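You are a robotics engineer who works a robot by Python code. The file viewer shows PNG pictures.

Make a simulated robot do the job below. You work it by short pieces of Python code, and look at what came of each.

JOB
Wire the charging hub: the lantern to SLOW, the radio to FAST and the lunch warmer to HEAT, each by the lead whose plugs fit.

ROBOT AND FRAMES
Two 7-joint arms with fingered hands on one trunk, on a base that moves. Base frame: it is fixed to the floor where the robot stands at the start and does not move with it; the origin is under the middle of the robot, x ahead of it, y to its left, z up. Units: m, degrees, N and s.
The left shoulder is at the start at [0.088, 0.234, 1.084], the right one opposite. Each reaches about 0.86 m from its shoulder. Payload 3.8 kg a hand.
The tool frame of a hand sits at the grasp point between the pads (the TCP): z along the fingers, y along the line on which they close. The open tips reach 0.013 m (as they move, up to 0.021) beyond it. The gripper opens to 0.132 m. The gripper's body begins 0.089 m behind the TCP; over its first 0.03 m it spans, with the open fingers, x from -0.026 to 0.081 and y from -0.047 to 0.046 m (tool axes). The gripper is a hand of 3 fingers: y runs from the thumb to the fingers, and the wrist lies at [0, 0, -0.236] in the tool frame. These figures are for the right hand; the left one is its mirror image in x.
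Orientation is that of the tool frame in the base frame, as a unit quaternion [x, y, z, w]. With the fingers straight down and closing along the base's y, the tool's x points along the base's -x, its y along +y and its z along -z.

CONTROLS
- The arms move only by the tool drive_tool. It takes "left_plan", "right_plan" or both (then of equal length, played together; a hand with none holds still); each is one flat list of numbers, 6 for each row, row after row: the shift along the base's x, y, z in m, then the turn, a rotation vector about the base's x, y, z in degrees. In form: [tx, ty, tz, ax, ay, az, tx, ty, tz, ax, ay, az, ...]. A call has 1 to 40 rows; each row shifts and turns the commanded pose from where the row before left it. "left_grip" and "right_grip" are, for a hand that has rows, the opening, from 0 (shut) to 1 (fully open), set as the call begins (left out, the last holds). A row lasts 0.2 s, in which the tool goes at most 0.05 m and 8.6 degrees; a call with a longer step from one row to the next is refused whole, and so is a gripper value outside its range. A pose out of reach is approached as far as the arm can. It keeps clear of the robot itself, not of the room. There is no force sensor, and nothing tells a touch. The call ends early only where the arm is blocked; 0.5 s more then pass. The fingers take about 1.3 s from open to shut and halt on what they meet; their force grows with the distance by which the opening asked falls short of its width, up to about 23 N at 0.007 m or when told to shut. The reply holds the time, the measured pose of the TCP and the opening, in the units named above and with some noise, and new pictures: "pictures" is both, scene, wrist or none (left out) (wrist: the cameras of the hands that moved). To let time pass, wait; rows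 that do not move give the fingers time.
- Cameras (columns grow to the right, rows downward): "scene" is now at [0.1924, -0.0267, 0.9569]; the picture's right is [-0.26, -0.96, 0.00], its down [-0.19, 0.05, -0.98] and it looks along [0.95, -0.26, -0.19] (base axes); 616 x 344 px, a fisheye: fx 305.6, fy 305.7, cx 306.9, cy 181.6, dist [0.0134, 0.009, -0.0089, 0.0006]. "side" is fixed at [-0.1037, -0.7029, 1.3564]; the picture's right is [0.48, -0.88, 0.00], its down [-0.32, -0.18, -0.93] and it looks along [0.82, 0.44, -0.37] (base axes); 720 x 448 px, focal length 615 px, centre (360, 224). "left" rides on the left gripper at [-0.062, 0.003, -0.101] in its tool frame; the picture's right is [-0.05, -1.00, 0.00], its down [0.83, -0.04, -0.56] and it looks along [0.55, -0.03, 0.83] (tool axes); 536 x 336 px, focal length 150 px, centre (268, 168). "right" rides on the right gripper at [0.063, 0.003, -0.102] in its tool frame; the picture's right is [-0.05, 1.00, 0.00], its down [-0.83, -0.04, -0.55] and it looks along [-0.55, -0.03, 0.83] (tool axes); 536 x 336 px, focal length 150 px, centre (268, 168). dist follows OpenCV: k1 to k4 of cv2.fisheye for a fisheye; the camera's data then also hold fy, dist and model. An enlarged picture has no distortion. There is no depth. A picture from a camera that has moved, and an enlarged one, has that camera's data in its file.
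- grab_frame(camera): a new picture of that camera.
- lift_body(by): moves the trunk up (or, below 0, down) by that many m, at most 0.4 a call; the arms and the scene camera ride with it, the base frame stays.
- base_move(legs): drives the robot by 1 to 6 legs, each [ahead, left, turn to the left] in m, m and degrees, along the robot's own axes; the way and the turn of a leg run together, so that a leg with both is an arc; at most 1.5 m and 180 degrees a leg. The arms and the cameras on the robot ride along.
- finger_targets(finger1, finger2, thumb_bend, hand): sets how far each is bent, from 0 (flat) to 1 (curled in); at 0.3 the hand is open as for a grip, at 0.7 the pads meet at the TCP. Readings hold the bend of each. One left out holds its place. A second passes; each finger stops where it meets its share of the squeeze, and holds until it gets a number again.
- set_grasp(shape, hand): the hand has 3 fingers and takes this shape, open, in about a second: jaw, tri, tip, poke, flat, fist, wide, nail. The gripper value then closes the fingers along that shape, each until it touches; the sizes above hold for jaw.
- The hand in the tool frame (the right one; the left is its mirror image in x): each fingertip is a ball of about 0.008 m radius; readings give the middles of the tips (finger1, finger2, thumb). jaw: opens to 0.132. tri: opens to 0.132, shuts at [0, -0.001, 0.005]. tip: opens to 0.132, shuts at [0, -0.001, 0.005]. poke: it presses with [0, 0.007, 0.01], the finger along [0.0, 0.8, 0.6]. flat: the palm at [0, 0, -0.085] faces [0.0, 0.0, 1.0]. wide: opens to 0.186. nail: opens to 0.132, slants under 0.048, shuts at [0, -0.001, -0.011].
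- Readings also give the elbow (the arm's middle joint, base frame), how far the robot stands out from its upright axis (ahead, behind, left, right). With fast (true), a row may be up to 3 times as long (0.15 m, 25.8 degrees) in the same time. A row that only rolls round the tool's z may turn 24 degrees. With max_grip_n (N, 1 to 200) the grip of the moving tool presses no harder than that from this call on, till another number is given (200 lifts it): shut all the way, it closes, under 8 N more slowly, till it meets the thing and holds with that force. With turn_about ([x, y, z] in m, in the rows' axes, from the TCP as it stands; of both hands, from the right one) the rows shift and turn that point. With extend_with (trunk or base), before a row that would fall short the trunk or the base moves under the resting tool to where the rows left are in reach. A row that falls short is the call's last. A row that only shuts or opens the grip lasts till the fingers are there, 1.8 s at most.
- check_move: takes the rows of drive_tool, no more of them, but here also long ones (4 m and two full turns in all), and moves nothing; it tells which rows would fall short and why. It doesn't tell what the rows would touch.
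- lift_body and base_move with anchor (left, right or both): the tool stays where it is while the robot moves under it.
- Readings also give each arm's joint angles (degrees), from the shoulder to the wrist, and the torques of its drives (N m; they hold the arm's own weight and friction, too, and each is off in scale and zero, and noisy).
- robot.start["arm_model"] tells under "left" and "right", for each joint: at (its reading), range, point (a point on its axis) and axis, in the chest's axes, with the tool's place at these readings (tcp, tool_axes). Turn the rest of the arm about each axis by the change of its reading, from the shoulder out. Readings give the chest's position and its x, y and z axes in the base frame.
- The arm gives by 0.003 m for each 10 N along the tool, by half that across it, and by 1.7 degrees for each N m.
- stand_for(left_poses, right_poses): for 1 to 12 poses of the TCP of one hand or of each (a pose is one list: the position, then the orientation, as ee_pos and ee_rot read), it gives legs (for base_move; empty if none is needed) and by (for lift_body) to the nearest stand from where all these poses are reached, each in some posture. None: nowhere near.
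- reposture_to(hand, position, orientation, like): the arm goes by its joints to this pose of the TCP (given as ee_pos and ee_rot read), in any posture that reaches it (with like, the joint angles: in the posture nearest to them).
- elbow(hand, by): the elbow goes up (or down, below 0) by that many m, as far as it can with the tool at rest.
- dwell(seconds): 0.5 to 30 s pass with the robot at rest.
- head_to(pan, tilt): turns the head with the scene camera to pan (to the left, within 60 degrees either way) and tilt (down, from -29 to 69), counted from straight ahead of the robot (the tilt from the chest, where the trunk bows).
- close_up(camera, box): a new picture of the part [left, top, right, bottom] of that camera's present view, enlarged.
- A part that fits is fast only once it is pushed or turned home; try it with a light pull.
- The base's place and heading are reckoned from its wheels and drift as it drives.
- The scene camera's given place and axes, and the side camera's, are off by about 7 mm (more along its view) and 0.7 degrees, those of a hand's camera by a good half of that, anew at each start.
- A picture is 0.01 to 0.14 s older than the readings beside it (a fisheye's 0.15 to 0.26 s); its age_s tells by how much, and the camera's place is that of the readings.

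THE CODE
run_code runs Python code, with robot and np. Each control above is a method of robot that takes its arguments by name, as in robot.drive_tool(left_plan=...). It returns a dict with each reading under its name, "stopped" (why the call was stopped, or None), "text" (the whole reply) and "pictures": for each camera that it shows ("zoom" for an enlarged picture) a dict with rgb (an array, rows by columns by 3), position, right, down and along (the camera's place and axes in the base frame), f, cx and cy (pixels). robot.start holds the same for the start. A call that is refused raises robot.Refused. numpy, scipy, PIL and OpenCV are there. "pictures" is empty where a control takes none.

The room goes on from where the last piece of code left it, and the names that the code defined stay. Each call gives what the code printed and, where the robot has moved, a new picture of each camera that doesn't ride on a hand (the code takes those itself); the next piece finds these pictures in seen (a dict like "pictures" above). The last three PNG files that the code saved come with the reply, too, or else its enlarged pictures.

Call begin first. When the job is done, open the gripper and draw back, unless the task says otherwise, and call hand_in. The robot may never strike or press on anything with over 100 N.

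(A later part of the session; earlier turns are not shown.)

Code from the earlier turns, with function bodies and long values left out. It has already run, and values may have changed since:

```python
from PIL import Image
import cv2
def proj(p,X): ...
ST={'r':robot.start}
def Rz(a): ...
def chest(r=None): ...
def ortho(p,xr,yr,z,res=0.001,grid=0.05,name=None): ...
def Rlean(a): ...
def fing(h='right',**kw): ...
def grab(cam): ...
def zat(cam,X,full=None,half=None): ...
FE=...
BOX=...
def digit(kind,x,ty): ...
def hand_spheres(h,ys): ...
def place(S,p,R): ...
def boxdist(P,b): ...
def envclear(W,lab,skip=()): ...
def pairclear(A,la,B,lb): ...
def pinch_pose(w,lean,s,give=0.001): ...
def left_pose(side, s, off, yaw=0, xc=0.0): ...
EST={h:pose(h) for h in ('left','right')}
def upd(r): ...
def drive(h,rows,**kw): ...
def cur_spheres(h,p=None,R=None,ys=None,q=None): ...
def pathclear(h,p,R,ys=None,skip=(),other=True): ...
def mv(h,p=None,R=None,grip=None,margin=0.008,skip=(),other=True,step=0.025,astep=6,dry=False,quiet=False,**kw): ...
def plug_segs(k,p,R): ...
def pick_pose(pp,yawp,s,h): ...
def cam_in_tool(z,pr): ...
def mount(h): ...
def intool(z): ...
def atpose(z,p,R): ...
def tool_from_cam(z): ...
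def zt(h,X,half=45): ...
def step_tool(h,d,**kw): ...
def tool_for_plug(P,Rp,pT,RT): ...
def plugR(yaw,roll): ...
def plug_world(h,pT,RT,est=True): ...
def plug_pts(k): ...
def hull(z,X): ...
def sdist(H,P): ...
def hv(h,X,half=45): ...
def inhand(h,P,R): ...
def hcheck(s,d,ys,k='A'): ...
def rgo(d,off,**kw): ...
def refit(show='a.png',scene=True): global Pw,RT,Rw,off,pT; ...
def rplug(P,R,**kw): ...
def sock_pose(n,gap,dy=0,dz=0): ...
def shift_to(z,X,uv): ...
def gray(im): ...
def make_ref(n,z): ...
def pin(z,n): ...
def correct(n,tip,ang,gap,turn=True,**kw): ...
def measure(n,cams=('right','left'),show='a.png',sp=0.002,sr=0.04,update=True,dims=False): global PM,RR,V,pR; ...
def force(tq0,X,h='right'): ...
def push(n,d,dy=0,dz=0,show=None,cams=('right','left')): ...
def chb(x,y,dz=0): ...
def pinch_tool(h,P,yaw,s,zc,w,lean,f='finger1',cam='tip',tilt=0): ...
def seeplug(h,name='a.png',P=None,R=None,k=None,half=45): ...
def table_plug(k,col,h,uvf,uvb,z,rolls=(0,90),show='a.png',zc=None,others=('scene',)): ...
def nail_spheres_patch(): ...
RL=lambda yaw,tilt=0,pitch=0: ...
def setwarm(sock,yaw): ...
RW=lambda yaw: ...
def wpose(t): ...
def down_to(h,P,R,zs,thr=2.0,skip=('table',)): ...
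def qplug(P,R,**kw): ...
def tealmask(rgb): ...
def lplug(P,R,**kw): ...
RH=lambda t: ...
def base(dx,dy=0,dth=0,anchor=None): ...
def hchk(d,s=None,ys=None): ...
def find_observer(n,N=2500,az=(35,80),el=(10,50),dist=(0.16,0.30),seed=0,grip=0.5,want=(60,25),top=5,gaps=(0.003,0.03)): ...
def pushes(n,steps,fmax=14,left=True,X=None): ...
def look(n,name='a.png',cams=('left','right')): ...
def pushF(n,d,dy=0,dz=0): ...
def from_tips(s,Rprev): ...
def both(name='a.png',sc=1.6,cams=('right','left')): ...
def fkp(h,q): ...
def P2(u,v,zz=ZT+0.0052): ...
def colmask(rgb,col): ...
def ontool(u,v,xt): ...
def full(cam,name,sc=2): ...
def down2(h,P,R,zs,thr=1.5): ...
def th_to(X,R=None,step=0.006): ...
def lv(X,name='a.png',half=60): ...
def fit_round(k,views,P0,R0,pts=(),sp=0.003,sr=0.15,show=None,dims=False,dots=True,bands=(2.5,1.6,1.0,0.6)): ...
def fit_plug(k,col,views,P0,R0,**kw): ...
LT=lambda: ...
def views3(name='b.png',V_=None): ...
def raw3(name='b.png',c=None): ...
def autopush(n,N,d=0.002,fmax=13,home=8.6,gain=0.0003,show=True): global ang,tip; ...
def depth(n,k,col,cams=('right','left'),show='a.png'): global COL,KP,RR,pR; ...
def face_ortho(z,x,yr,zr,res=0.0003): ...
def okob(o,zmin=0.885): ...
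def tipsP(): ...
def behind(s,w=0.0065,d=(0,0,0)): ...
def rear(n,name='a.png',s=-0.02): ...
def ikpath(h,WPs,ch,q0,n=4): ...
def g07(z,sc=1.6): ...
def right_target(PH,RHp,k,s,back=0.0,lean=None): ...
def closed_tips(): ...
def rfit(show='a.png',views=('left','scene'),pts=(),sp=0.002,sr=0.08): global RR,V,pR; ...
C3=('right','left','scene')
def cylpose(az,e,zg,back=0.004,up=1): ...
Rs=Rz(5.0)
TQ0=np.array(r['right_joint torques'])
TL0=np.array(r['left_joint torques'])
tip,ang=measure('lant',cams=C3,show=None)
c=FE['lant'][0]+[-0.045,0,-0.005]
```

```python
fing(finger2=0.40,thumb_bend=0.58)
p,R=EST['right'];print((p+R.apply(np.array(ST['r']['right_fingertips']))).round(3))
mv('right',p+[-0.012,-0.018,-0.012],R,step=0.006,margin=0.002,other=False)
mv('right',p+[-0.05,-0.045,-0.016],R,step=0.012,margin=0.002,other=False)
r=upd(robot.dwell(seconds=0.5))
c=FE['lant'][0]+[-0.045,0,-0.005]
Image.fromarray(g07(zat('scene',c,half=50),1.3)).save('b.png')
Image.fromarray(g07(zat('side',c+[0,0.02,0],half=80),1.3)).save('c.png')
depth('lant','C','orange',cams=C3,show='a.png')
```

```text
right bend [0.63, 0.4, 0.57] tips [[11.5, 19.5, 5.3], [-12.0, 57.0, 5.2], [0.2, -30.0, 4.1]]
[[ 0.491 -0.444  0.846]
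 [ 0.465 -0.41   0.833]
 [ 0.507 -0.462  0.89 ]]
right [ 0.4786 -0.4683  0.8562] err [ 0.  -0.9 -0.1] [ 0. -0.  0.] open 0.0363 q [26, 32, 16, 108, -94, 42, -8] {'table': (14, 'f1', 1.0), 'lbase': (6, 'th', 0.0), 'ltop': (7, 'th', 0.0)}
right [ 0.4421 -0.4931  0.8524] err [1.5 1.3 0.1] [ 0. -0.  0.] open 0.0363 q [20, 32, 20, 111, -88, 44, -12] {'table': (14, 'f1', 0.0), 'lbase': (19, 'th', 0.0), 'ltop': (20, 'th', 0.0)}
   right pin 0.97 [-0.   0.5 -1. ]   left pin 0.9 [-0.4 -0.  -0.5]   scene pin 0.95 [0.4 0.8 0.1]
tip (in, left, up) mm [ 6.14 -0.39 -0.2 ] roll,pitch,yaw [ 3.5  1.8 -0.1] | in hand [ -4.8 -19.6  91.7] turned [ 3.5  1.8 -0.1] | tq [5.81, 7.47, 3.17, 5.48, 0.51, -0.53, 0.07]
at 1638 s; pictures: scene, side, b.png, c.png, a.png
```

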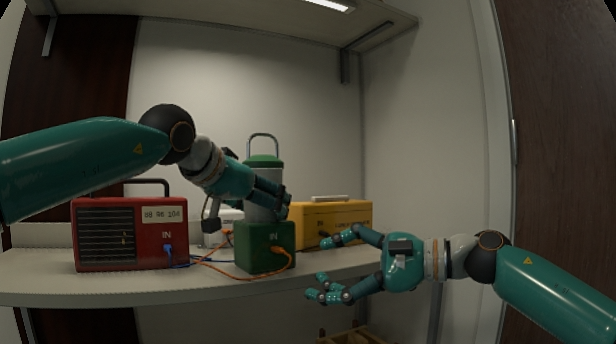

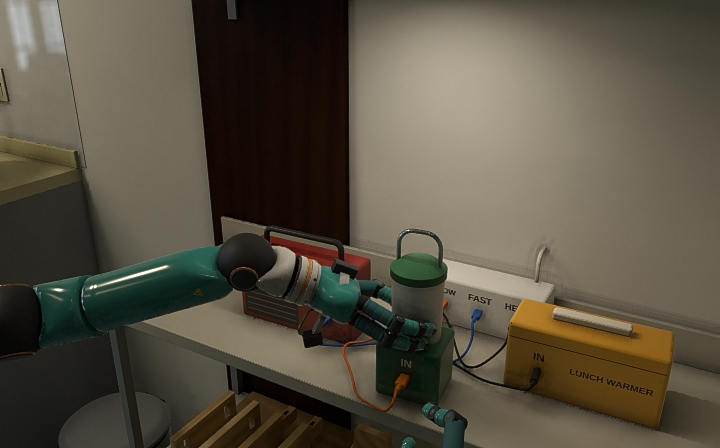

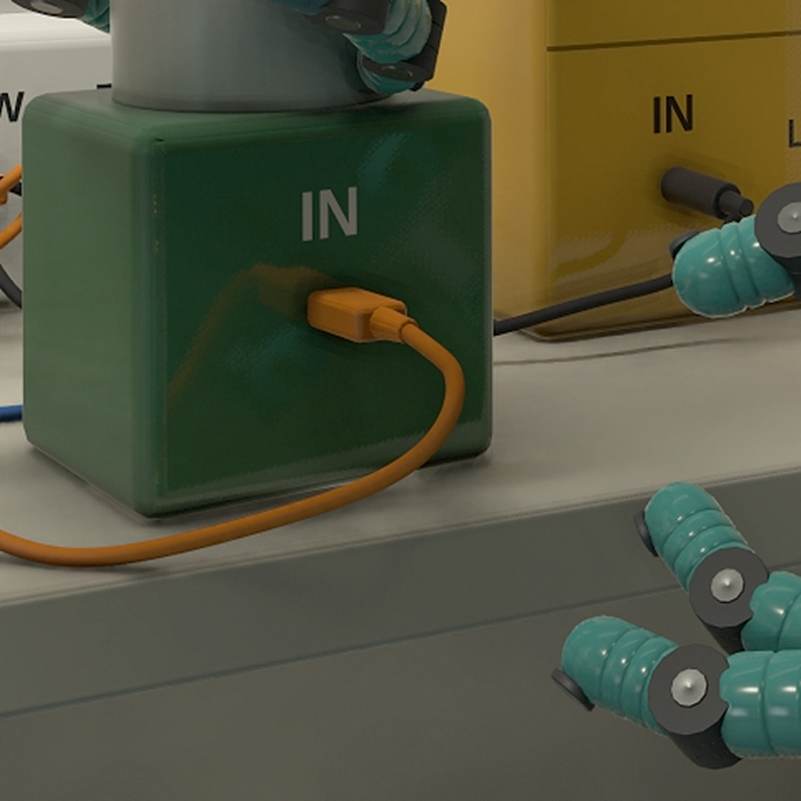

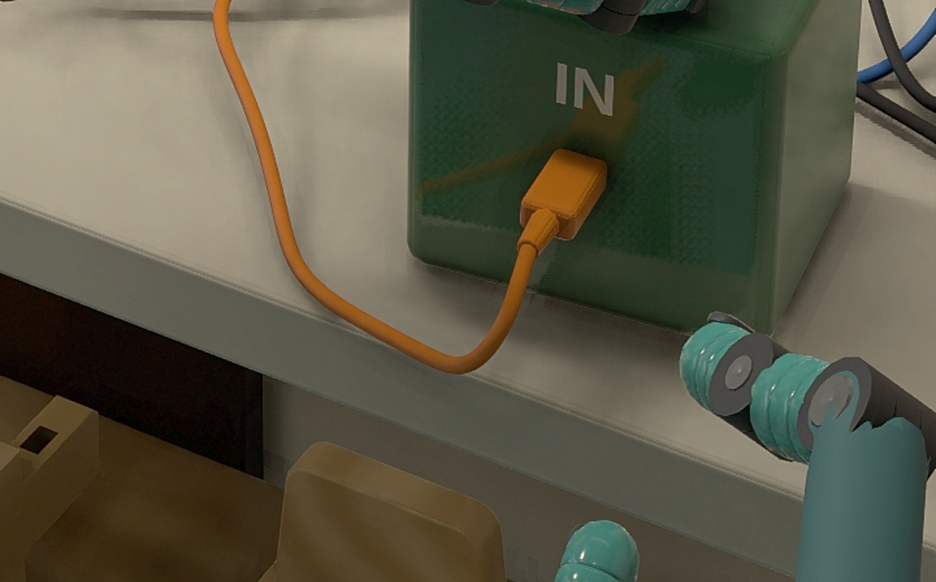

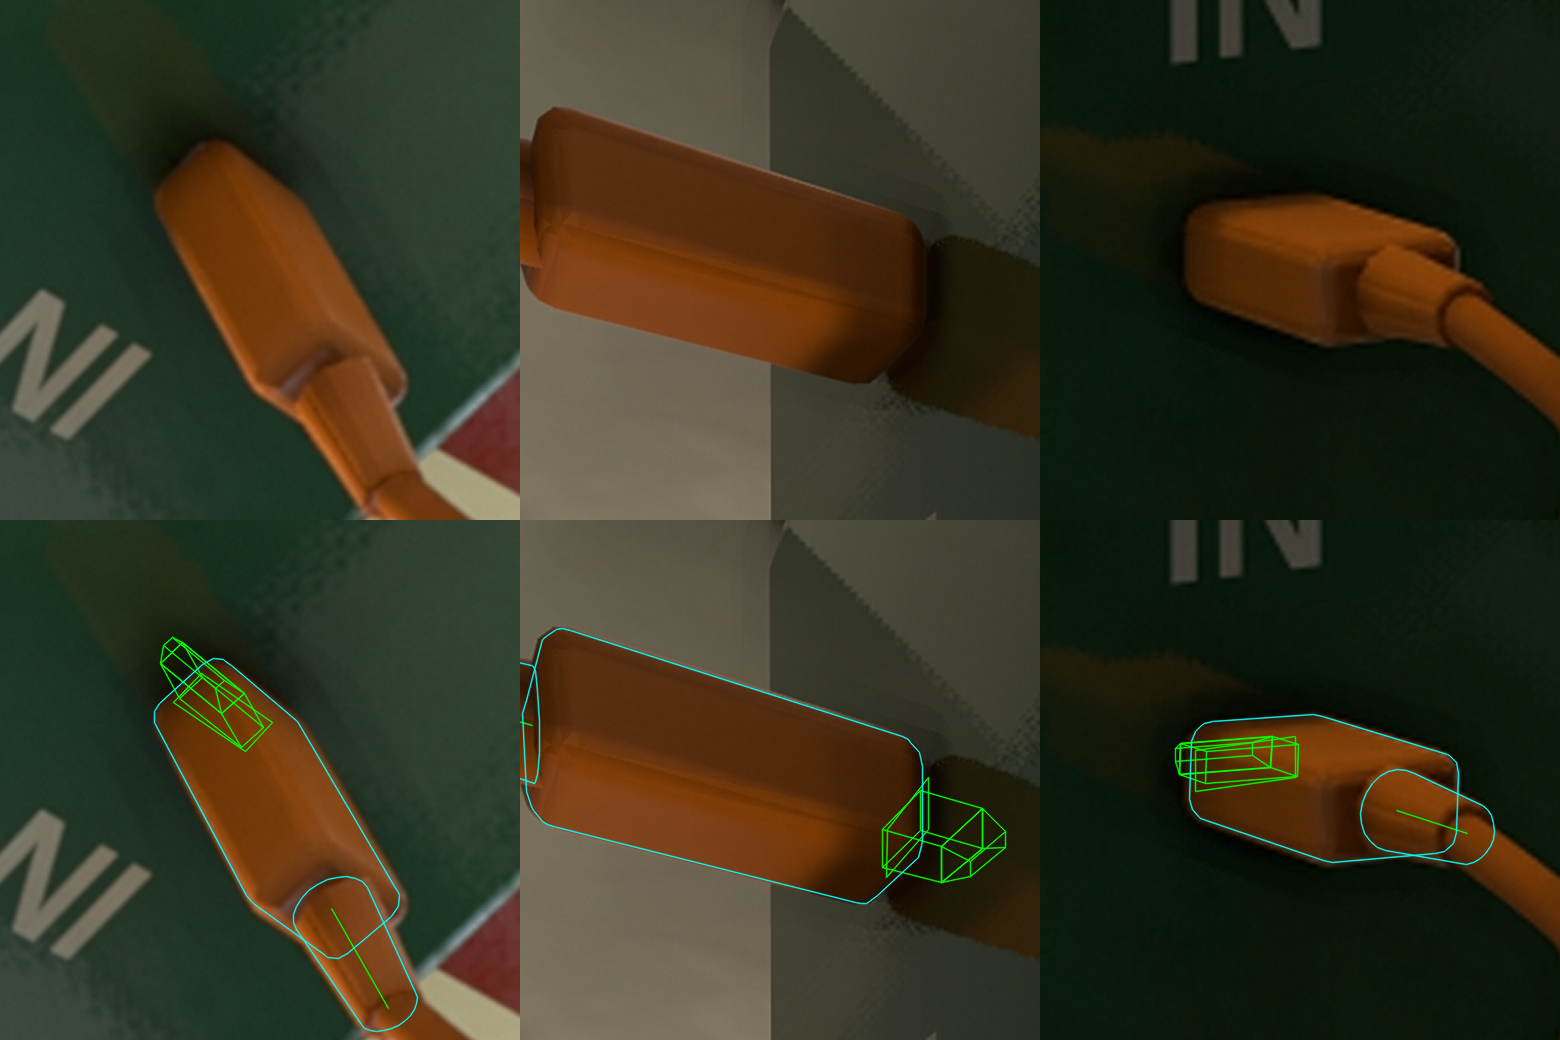

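```python
fing('left',finger1=0.33,finger2=0.33,thumb_bend=0.33)
p,R=EST['left'];mv('left',p-R.apply([0,0,0.08]),R,skip=('ltop',),step=0.016)
p,R=EST['left'];mv('left',p+[-0.05,0.10,0.07],R,step=0.025)
BOX['lplug']=((0.495,-0.448),(0.028,0.008),5,(0.835,0.867))
cc=FE['lant'][0]+Rs.apply([0.0358,0,0]);print(cc)
Rg=Rz(5)*Rlean(62);Pg=np.r_[cc[:2]-Rs.apply([0.010,0,0])[:2],0.8635]
Rh_=Rz(-4)*Rlean(62);Ph=np.array([0.585-0.010,-0.440+0.0007,0.8645])
p,R=EST['right']
WPs=[(p,R),(p+[-0.02,0,0.07],R),(Pg-Rg.apply([0,0,0.12]),Rg),(Pg,Rg),(Ph,Rh_),(Ph-Rh_.apply([0,0,0.12]),Rh_)]
ikpath('right',WPs,chest(),ST['r']['right_joint angles'],n=8)
W,lab,q=cur_spheres('right',Pg,Rg,[0.062]*3);print({k:(round(v[0]*1000,1),v[1]) for k,v in envclear(W,lab,()).items() if v[0]<0.03})
W,lab,q=cur_spheres('right',Ph,Rh_,[0.062]*3);print({k:(round(v[0]*1000,1),v[1]) for k,v in envclear(W,lab,('lbase','ltop','lplug')).items() if v[0]<0.04})
```

```text
left bend [0.33, 0.33, 0.35] tips [[-11.4, 68.4, 4.7], [11.4, 68.3, 5.5], [-0.7, -66.7, 4.9]]
left [ 0.514  -0.3817  0.9625] err [-0.1  1.2  0.8] [ 0.1 -0.2 -0.1] open 0.1251 q [89, 22, -41, 90, -139, 54, 109] {'lbase': (15, 'f1', 0.0)}
left [ 0.4656 -0.2842  1.0323] err [ 1.6 -1.7  0.4] [ 0.1 -0.1 -0.1] open 0.1251 q [86, 36, -32, 112, -130, 67, 113] {}
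[ 0.5574 -0.4427  0.8616]
    [ 0.421 -0.494  0.922] [ 18.  38.  25. 121. -92.  45.   5.] err 0.0 elbow [-0.04 -0.65  0.81]
    [ 0.442 -0.453  0.92 ] [  44.   71.  -16.  139. -156.   73.  -28.] err 0.0 elbow [ 0.09 -0.72  0.96]
    [ 0.547 -0.444  0.864] [  54.   60.  -27.  115. -162.   61.  -36.] err 0.0 elbow [ 0.14 -0.68  0.92]
    [ 0.575 -0.439  0.864] [  84.   69.  -66.  110. -164.   64.   -4.] err 0.0 elbow [ 0.2  -0.67  1.03]
    [ 0.469 -0.432  0.921] [  85.   79.  -63.  136. -159.   80.    1.] err 0.0 elbow [ 0.17 -0.7   1.06]
{'table': (np.float64(21.6), 'f2'), 'lbase': (np.float64(0.6), 'f1'), 'ltop': (np.float64(9.7), 'f1'), 'lplug': (np.float64(23.5), 'f2')}
{'table': (np.float64(22.6), 'f2')}
at 1642 s; pictures: scene, side
```

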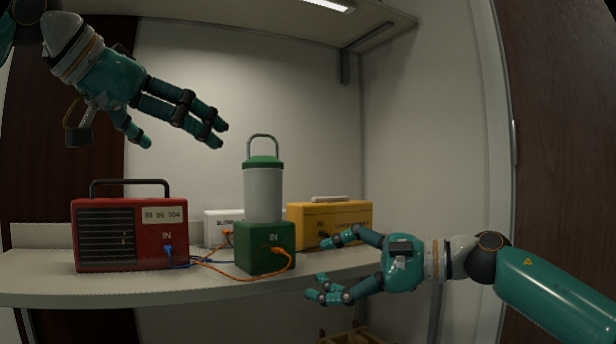

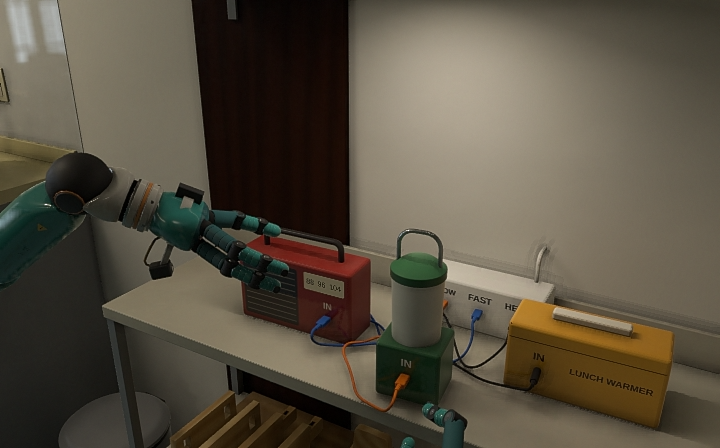

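```python
p,R=EST['right'];b0=np.array(ST['r']['robot x, y, heading'][:2])
for b in [(-0.165,-0.158),(-0.17,-0.10),(-0.16,-0.05)]:
    d=np.r_[np.array(b)-b0,0];print(b)
    WPs=[(p+[-0.02,0,0.07]+d,R),(Pg-Rg.apply([0,0,0.12]),Rg),(Pg,Rg),(Ph,Rh_),(Ph-Rh_.apply([0,0,0.12]),Rh_)]
    ikpath('right',WPs,chb(*b),[18,38,25,121,-92,45,5],n=8)
```

```text
(-0.165, -0.158)
    [ 0.442 -0.453  0.92 ] [  44.   71.  -12.  126. -150.   62.  -38.] err 0.0 elbow [ 0.03 -0.68  0.96]
    [ 0.547 -0.444  0.864] [  57.   58.  -24.  100. -154.   52.  -47.] err 0.0 elbow [ 0.09 -0.62  0.92]
    [ 0.575 -0.439  0.864] [  63.   51.  -25.   95. -164.   60.  -41.] err 0.0 elbow [ 0.12 -0.59  0.91]
    [ 0.469 -0.432  0.921] [  55.   60.  -19.  122. -160.   77.  -35.] err 0.0 elbow [ 0.08 -0.63  0.92]
(-0.17, -0.1)
    [ 0.442 -0.453  0.92 ] [  35.   73.   -1.  120. -142.   54.  -47.] err 0.1 elbow [-0.01 -0.63  0.96]
    [ 0.547 -0.444  0.864] [  53.   61.  -17.   96. -146.   46.  -57.] err 0.0 elbow [ 0.07 -0.58  0.93]
    [ 0.575 -0.439  0.864] [  59.   53.  -18.   91. -158.   54.  -49.] err 0.0 elbow [ 0.1  -0.55  0.91]
    [ 0.469 -0.432  0.921] [  47.   63.   -9.  119. -155.   69.  -41.] err 0.0 elbow [ 0.05 -0.6   0.93]
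(-0.16, -0.05)
    [ 0.442 -0.453  0.92 ] [  25.   73.   10.  117. -134.   49.  -57.] err 0.1 elbow [-0.03 -0.59  0.96]
    [ 0.547 -0.444  0.864] [  48.   63.  -10.   94. -138.   43.  -66.] err 0.0 elbow [ 0.06 -0.55  0.93]
    [ 0.575 -0.439  0.864] [  54.   55.  -11.   90. -153.   51.  -57.] err 0.0 elbow [ 0.09 -0.51  0.91]
    [ 0.469 -0.432  0.921] [  39.   65.    1.  117. -149.   64.  -48.] err 0.0 elbow [ 0.02 -0.56  0.93]
at 1642 s; pictures: none, as the robot has not moved
```

```python
p,R=EST['right'];mv('right',p+[-0.02,0,0.07],R)
base(-0.062,0.12,-0.5)
drive('right',[[0]*6],right_grip=0.85,max_grip_n=200)
mv('right',Pg-Rg.apply([0,0,0.12]),Rg,grip=0.85,astep=7)
r=upd(robot.dwell(seconds=0.5))
es=[]
for cam in ('right','scene','left'):
    try:
        z=hv(cam,FE['lant'][0]+[0,0,0.02],45) if cam!='scene' else zat('scene',FE['lant'][0]+[0,0,0.02],half=26)
        z2,e,s=pin(z,'lant');print(cam,round(s,2),(e*1000).round(1))
    except Exception as ex: print(cam,ex)
g=grab('right');ortho(g,(0.45,0.72),(-0.62,-0.28),0.8215,0.0004,0.02,'a.png')
g=full('right','r.png',2);full('left','l.png',2)
```

```text
right [ 0.4219 -0.4932  0.9216] err [ 0.9  0.8 -0.7] [-0.   0.1 -0.1] open 0.0363 q [19, 38, 25, 122, -93, 45, 5] {}
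base [-0.1724, -0.0835, -0.0] [0.647, 0.28, 0.395, 0.511] L [0.4021, -0.1653, 1.0318] R [0.3583, -0.3738, 0.9226]
right [ 0.4415 -0.4546  0.9185] err [-0.4 -1.8 -1.3] [-0.1  0.1 -0.2] open 0.1125 q [32, 73, 2, 118, -139, 52, -51] {}
right 0.95 [-0.8 -2.7 -1.1]
scene 0.95 [-0.4 -0.7  0.2]
left 0.37 [-1.8 -1.7  2.1]
at 1651 s; pictures: scene, side, a.png, r.png, l.png
```

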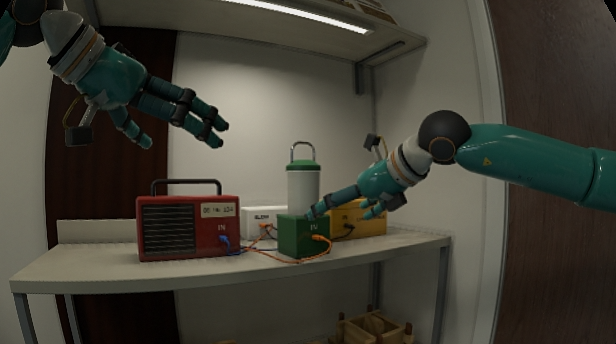

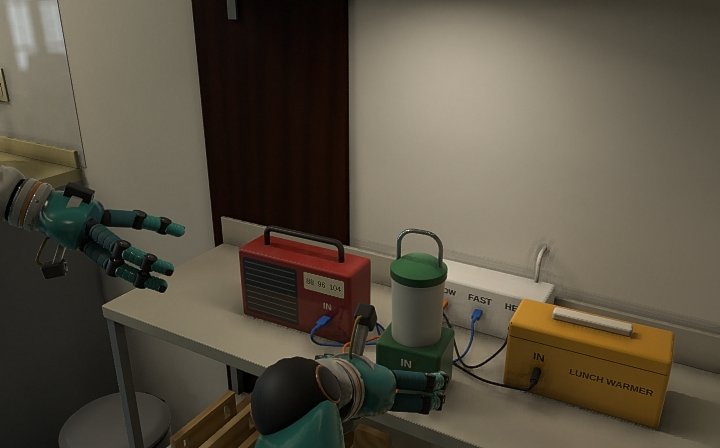

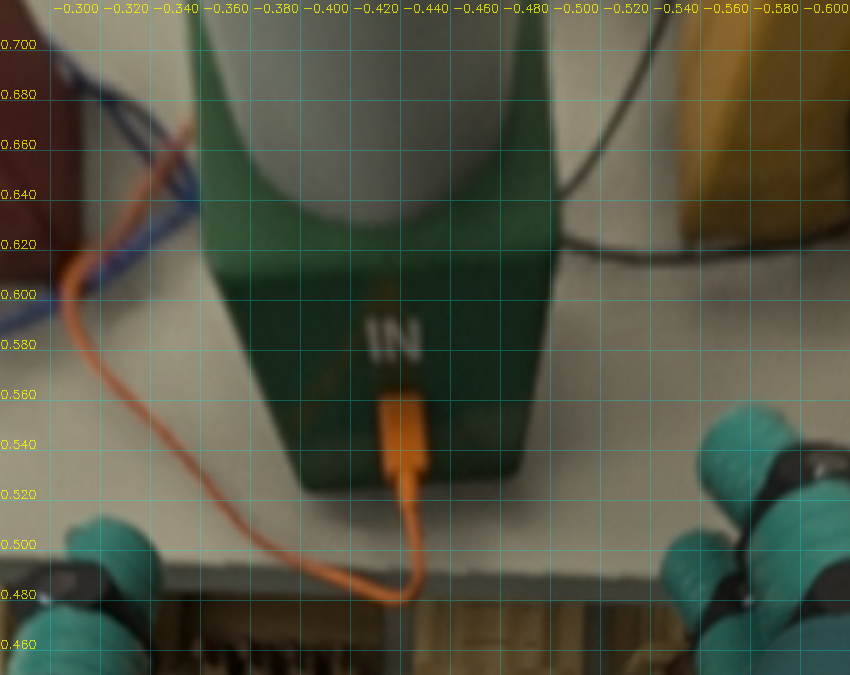

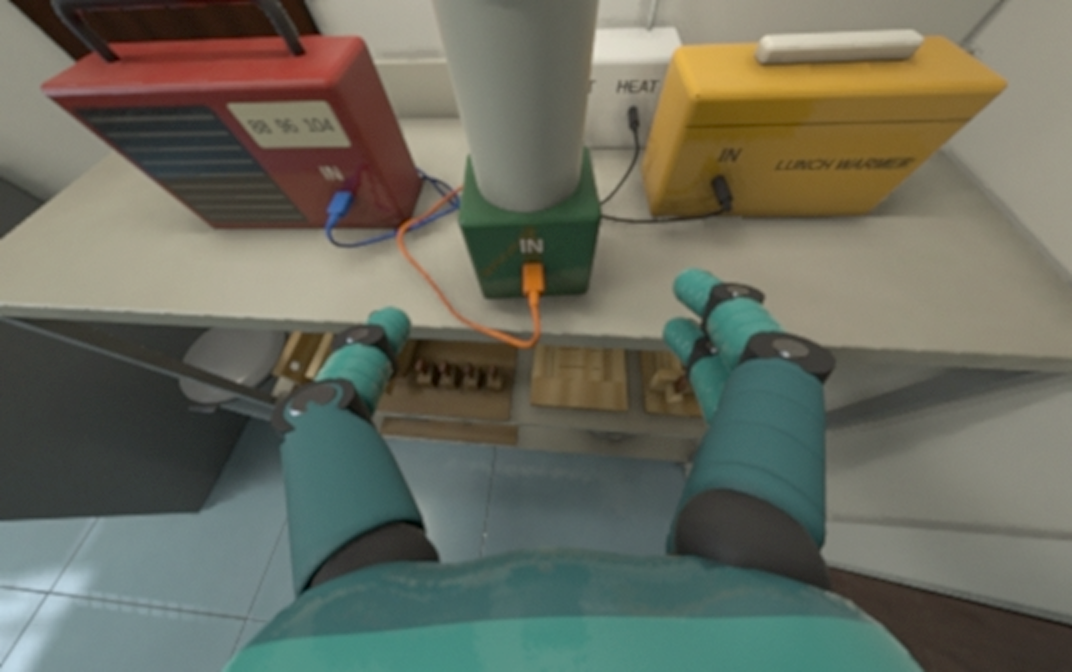

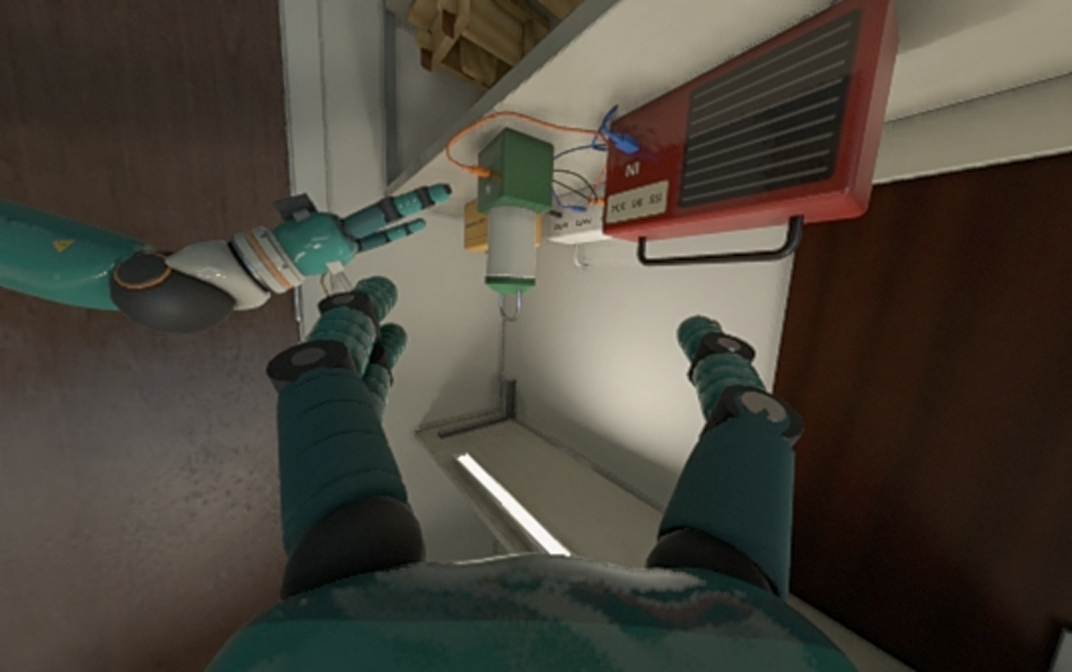

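```python
sk=('lbase','ltop');Pg=Pg+[0.0005,0.0025,0.0]
mv('right',Pg-Rg.apply([0,0,0.045]),Rg,skip=sk,step=0.016)
mv('right',Pg,Rg,skip=sk,step=0.01)
r=drive('right',[[0]*6]*2,right_grip=0.74);print(r['right_opening'])
r=drive('right',[[0]*6]*5,right_grip=0.55);r=upd(robot.dwell(seconds=0.5));print(r['right_opening'],r['right_fingertips'],r['right_joint torques']);TQ0=np.array(r['right_joint torques'])
drive('right',[[0,0,0.0035,0,0,0]]);r=upd(robot.dwell(seconds=0.5));print(r['right_ee_pos'],r['right_joint torques'],force(TQ0,EST['right'][0]).round(1))
full('right','r.png',2)
Image.fromarray(g07(zat('scene',(0.54,-0.43,0.89),half=55),1.3)).save('b.png')
```

```text
right [ 0.5066 -0.4441  0.8846] err [-1.7  0.4 -0. ] [ 0.1  0.1 -0.3] open 0.1125 q [46, 65, -10, 104, -143, 49, -56] {}
right [ 0.5471 -0.4403  0.8639] err [-0.8  0.8  0.4] [-0.  -0.3  0.2] open 0.1125 q [52, 61, -15, 94, -144, 45, -60] {'table': (22, 'f2', 1.0), 'lplug': (22, 'f2', 1.0)}
0.0966
0.0853 [[0.0116, 0.0518, 0.0051], [-0.0123, 0.0522, 0.0068], [-0.0002, -0.0498, 0.0037]] [12.65, 10.65, 5.92, 3.39, -0.23, -0.74, 0.07]
[0.547, -0.4408, 0.8643] [16.48, 12.89, 9.39, 4.72, -0.92, -1.88, 0.12] [-0.3 -1.1  7.2]
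at 1658 s; pictures: scene, side, r.png, b.png
```

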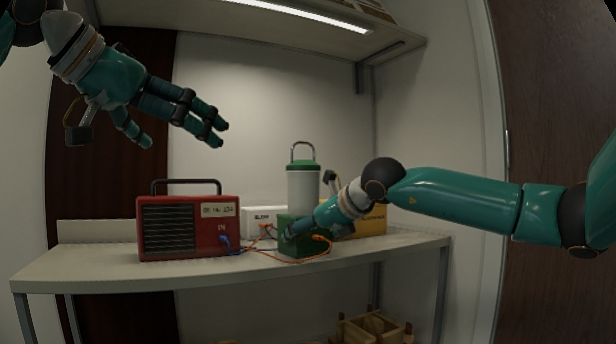

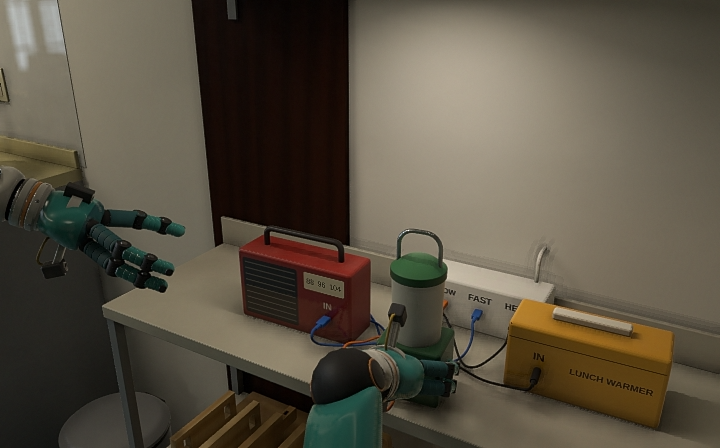

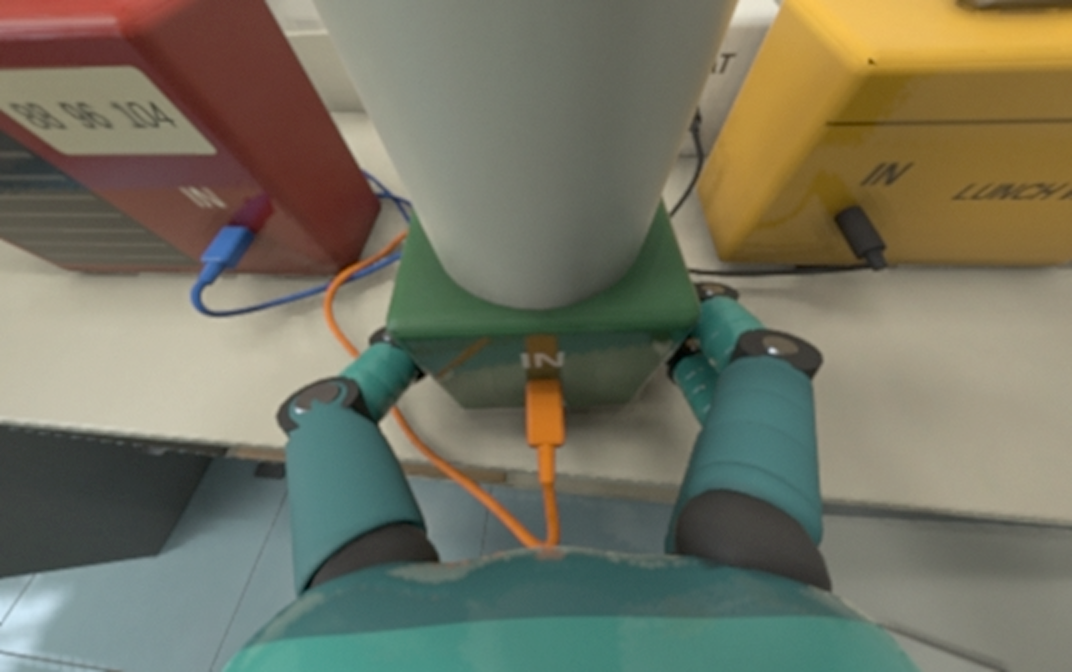

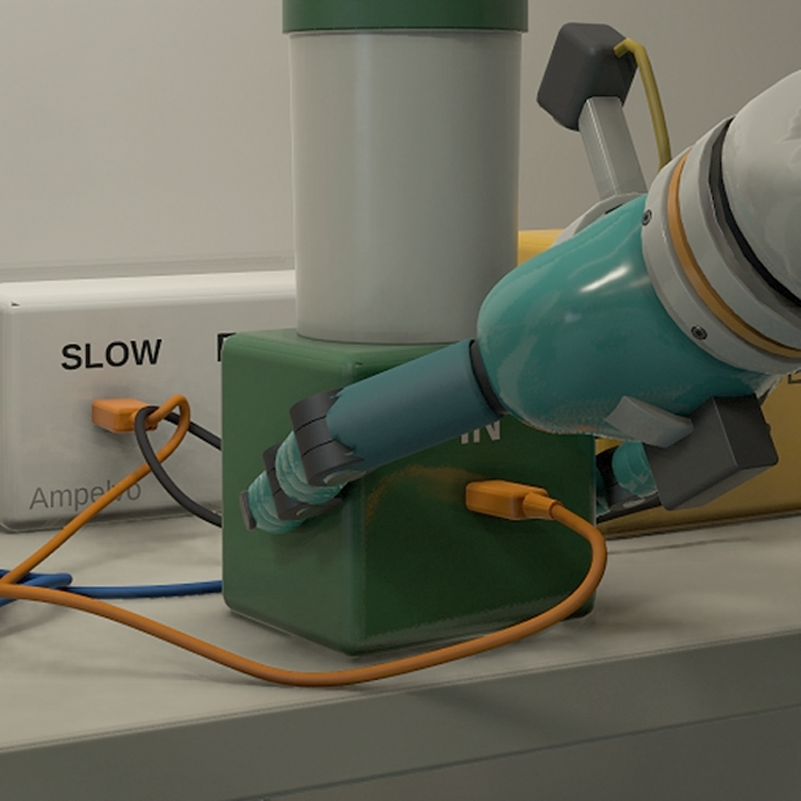

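```python
p,R=EST['right']
Rh_=Rz(-4.5)*Rlean(62)
mv('right',(p[0]+0.026,-0.4390,p[2]),Rh_,skip=sk+('lplug',),step=0.004,astep=1.3)
r=upd(robot.dwell(seconds=0.5));print(r['right_ee_pos'],r['right_joint torques'],force(TQ0,EST['right'][0]).round(1))
for i in range(4):
    if r['right_joint torques'][5]>-1.0: break
    drive('right',[[0,0,-0.0015,0,0,0]]);r=upd(robot.dwell(seconds=0.5));print(r['right_ee_pos'],r['right_joint torques'],force(TQ0,EST['right'][0]).round(1))
r=drive('right',[[0]*6]*3,right_grip=0.85);print(r['right_opening'],r['right_joint torques'])
p,R=EST['right'];cc=p+Rz(-4.5).apply([0.010,0,0]);print(cc)
BOX['lbase']=((cc[0],cc[1]),(0.037,0.046),-4.5,(0.821,0.903));BOX['ltop']=((cc[0],cc[1]),(0.036,0.036),-4.5,(0.821,1.06))
BOX['lplug']=((cc[0]-0.062,cc[1]+0.005),(0.028,0.008),-4.5,(0.835,0.867))
FE['lant']=[np.r_[(cc+Rz(-4.5).apply([-0.0358,0,0]))[:2],0.8616],-4.5]
mv('right',p-R.apply([0,0,0.11]),R,skip=sk,step=0.014)
r=upd(robot.dwell(seconds=0.5))
g=grab('right');ortho(g,(0.45,0.72),(-0.62,-0.28),0.8215,0.0004,0.02,'a.png')
Image.fromarray(g07(zat('scene',(0.57,-0.43,0.89),half=55),1.3)).save('b.png')
Image.fromarray(g07(zat('side',(0.62,-0.45,0.87),half=150),1.6)).save('c.png')
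```

```text
right [ 0.5747 -0.4371  0.8651] err [ 1.2  1.9 -1.1] [ 0.2  0.2 -0.1] open 0.085 q [58, 53, -16, 90, -157, 54, -52] {'table': (24, 'f2', 1.0)}
[0.5745, -0.437, 0.8648] [18.35, 11.53, 8.14, 5.04, -1.01, -1.86, 0.09] [ 2.  -0.1  6. ]
[0.5736, -0.4394, 0.8641] [18.05, 10.87, 7.79, 4.9, -1.07, -1.72, 0.15] [ 2.  -0.5  5.4]
[0.574, -0.4394, 0.8637] [16.93, 10.41, 6.97, 4.5, -0.77, -1.35, 0.14] [ 0.9 -0.2  3.6]
[0.5741, -0.4394, 0.8637] [16.13, 10.13, 6.45, 4.19, -0.67, -1.19, 0.14] [ 1.2 -0.2  2.4]
[0.573, -0.4406, 0.8638] [12.34, 9.51, 4.57, 2.44, -0.18, -0.05, 0.13] [-0.8 -1.1 -2.6]
0.1121 [14.04, 9.7, 5.34, 3.87, -0.36, -0.61, 0.06]
[ 0.5837 -0.4401  0.8617]
right [ 0.478  -0.4335  0.9102] err [ 1.2 -2.2 -3. ] [0.1 0.2 0.1] open 0.1121 q [46, 62, -7, 116, -154, 67, -44] {'table': (20, 'f2', 0.0), 'lplug': (22, 'f2', 0.0)}
at 1669 s; pictures: scene, side, a.png, b.png, c.png
```

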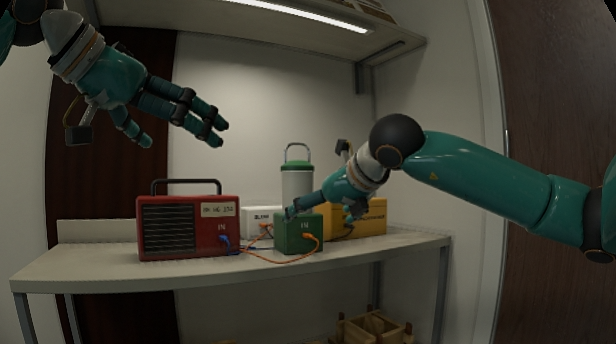

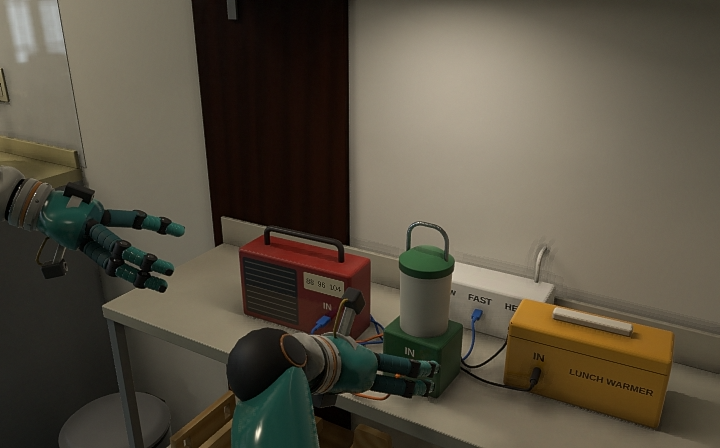

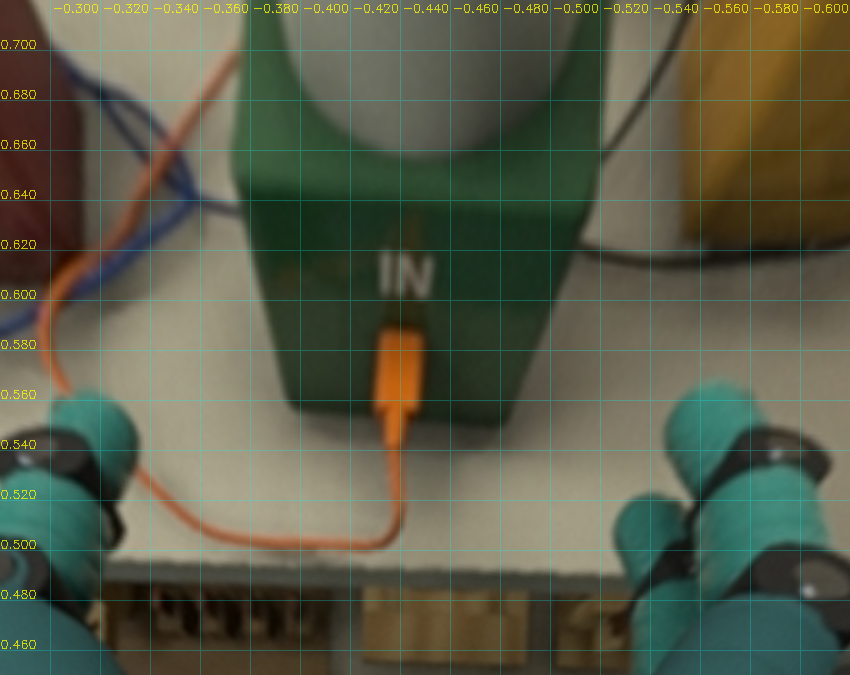

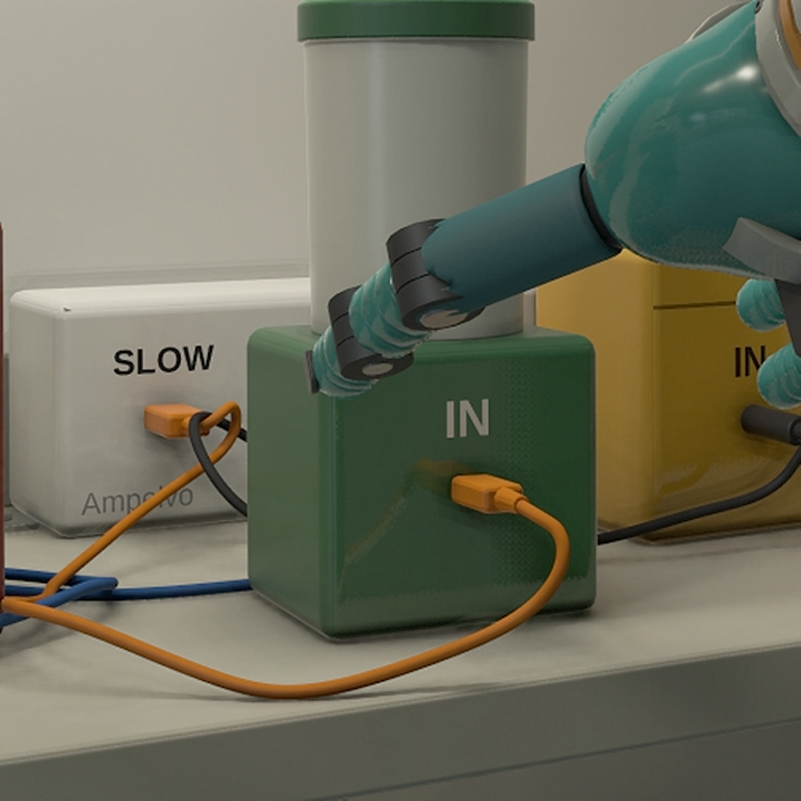

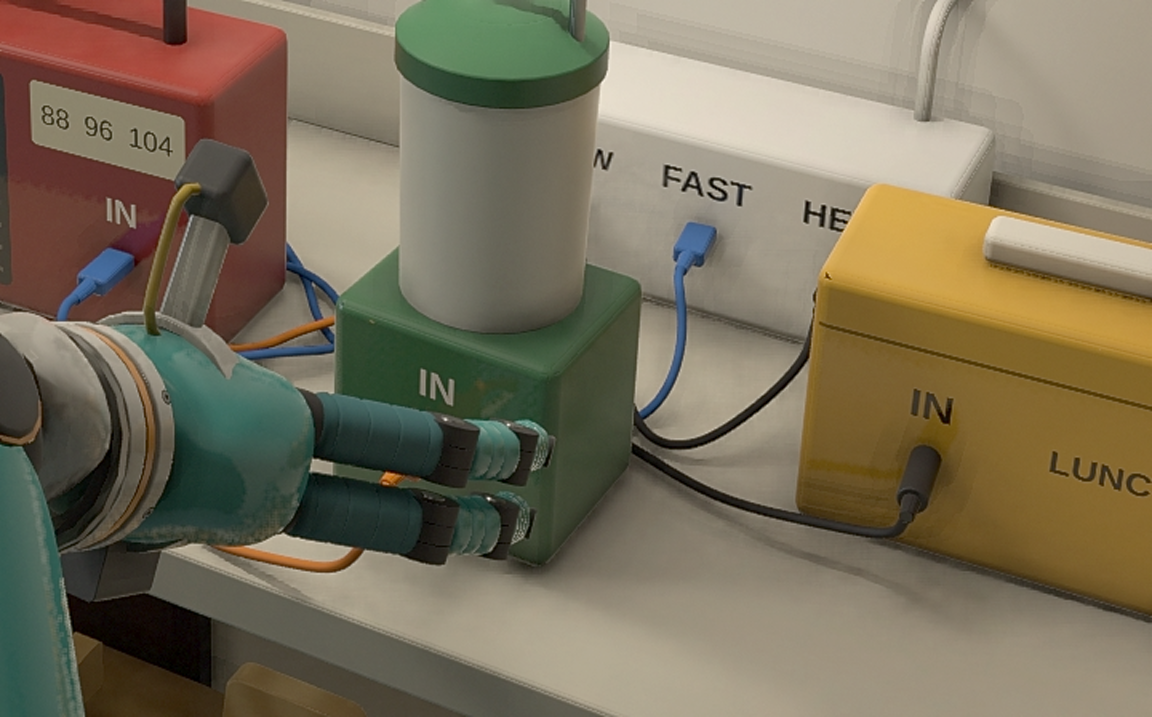

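```python
mv('right',(0.47,-0.50,0.99),Rz(0)*Rlean(62))
mv('right',(0.585,-0.555,1.02),Rz(12)*Rlean(58),grip=0.5)
r=upd(robot.dwell(seconds=0.5))
def crop(z,X,mm=70,out=420):
    u=proj(z,X);sc=out/(mm*1e-3*z['f']/((np.array(X)-z['position'])@z['along']))
    M=np.array([[sc,0,out/2-sc*u[0]],[0,sc,out/2-sc*u[1]]],np.float32)
    return (255*(cv2.warpAffine(np.ascontiguousarray(z['rgb']),M,(out,out),flags=cv2.INTER_CUBIC)/255.)**0.7).astype(np.uint8)
def shot(cam,n):
    X=FE[n][0]+[-0.012,0,0]
    try:
        z=hv(cam,X,45) if cam in('left','right') else zat(cam,X,half=26 if cam=='scene' else 60)
        im=crop(z,X)
    except Exception as ex: im=np.zeros((420,420,3),np.uint8)
    im=np.ascontiguousarray(im);cv2.putText(im,n+' / '+cam,(6,20),0,0.6,(255,255,0),1);return im
Image.fromarray(np.vstack([np.hstack([shot('scene','SLOW'),shot('right','FAST'),shot('right','HEAT')]),np.hstack([shot('side','lant'),shot('side','radio'),shot('side','warm')])])).save('a.png')
Image.fromarray(np.vstack([np.hstack([shot('left','SLOW'),shot('side','FAST'),shot('left','FAST')]),np.hstack([shot('left','lant'),shot('left','radio'),shot('right','warm')])])).save('b.png')
full('right','r.png',2.2);
```

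```text
right [ 0.4709 -0.4998  0.9894] err [ 0.9  0.2 -0.6] [ 0.2  0.2 -0. ] open 0.1121 q [42, 75, 6, 110, -131, 60, -57] {}
NOT MOVED right {'ltop': (-7, 'th', 0.7)} every row is in reach
Traceback (most recent call last):
  File "code324", line 2, in <module>
    mv('right',(0.585,-0.555,1.02),Rz(12)*Rlean(58),grip=0.5)
    ~~^^^^^^^^^^^^^^^^^^^^^^^^^^^^^^^^^^^^^^^^^^^^^^^^^^^^^^^
  File "code58", line 51, in mv
    raise RuntimeError('move not made')
RuntimeError: move not made
at 1670 s; pictures: scene, side
```

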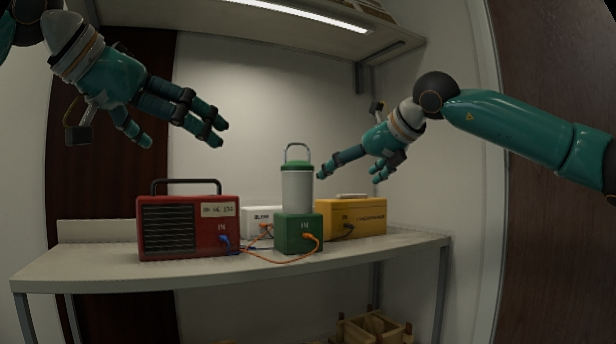

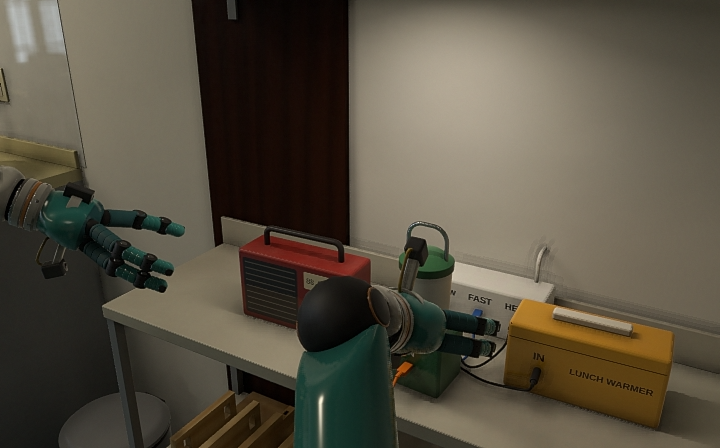

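```python
mv('right',(0.48,-0.575,1.0),Rz(5)*Rlean(62))
mv('right',(0.585,-0.575,1.0),Rz(14)*Rlean(62))
r=upd(robot.dwell(seconds=0.5))
def crop(z,X,mm=70,out=420):
    u=proj(z,X);sc=out/(mm*1e-3*z['f']/((np.array(X)-z['position'])@z['along']))
    M=np.array([[sc,0,out/2-sc*u[0]],[0,sc,out/2-sc*u[1]]],np.float32)
    return (255*(cv2.warpAffine(np.ascontiguousarray(z['rgb']),M,(out,out),flags=cv2.INTER_CUBIC)/255.)**0.7).astype(np.uint8)
def shot(cam,n):
    X=FE[n][0]+[-0.012,0,0]
    try:
        z=hv(cam,X,45) if cam in('left','right') else zat(cam,X,half=26 if cam=='scene' else 60)
        im=crop(z,X)
    except Exception as ex: im=np.zeros((420,420,3),np.uint8)
    im=np.ascontiguousarray(im);cv2.putText(im,n+' / '+cam,(6,20),0,0.6,(255,255,0),1);return im
Image.fromarray(np.vstack([np.hstack([shot('right','SLOW'),shot('right','FAST'),shot('right','HEAT')]),np.hstack([shot('scene','lant'),shot('side','radio'),shot('right','warm')])])).save('a.png')
Image.fromarray(np.vstack([np.hstack([shot('left','SLOW'),shot('scene','SLOW'),shot('left','FAST')]),np.hstack([shot('left','lant'),shot('left','radio'),shot('scene','warm')])])).save('b.png')
full('right','r.png',2.2);
```

```text
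right [ 0.4799 -0.577   0.9983] err [-0.1 -2.  -1.7] [-0.  -0.2  0.2] open 0.1121 q [37, 79, 12, 95, -110, 50, -81] {}
right [ 0.583  -0.5767  0.9983] err [-2.  -1.7 -1.7] [ 0.2  0.1 -0.1] open 0.1121 q [70, 69, -7, 61, -99, 54, -113] {}
at 1673 s; pictures: scene, side, a.png, b.png, r.png
```

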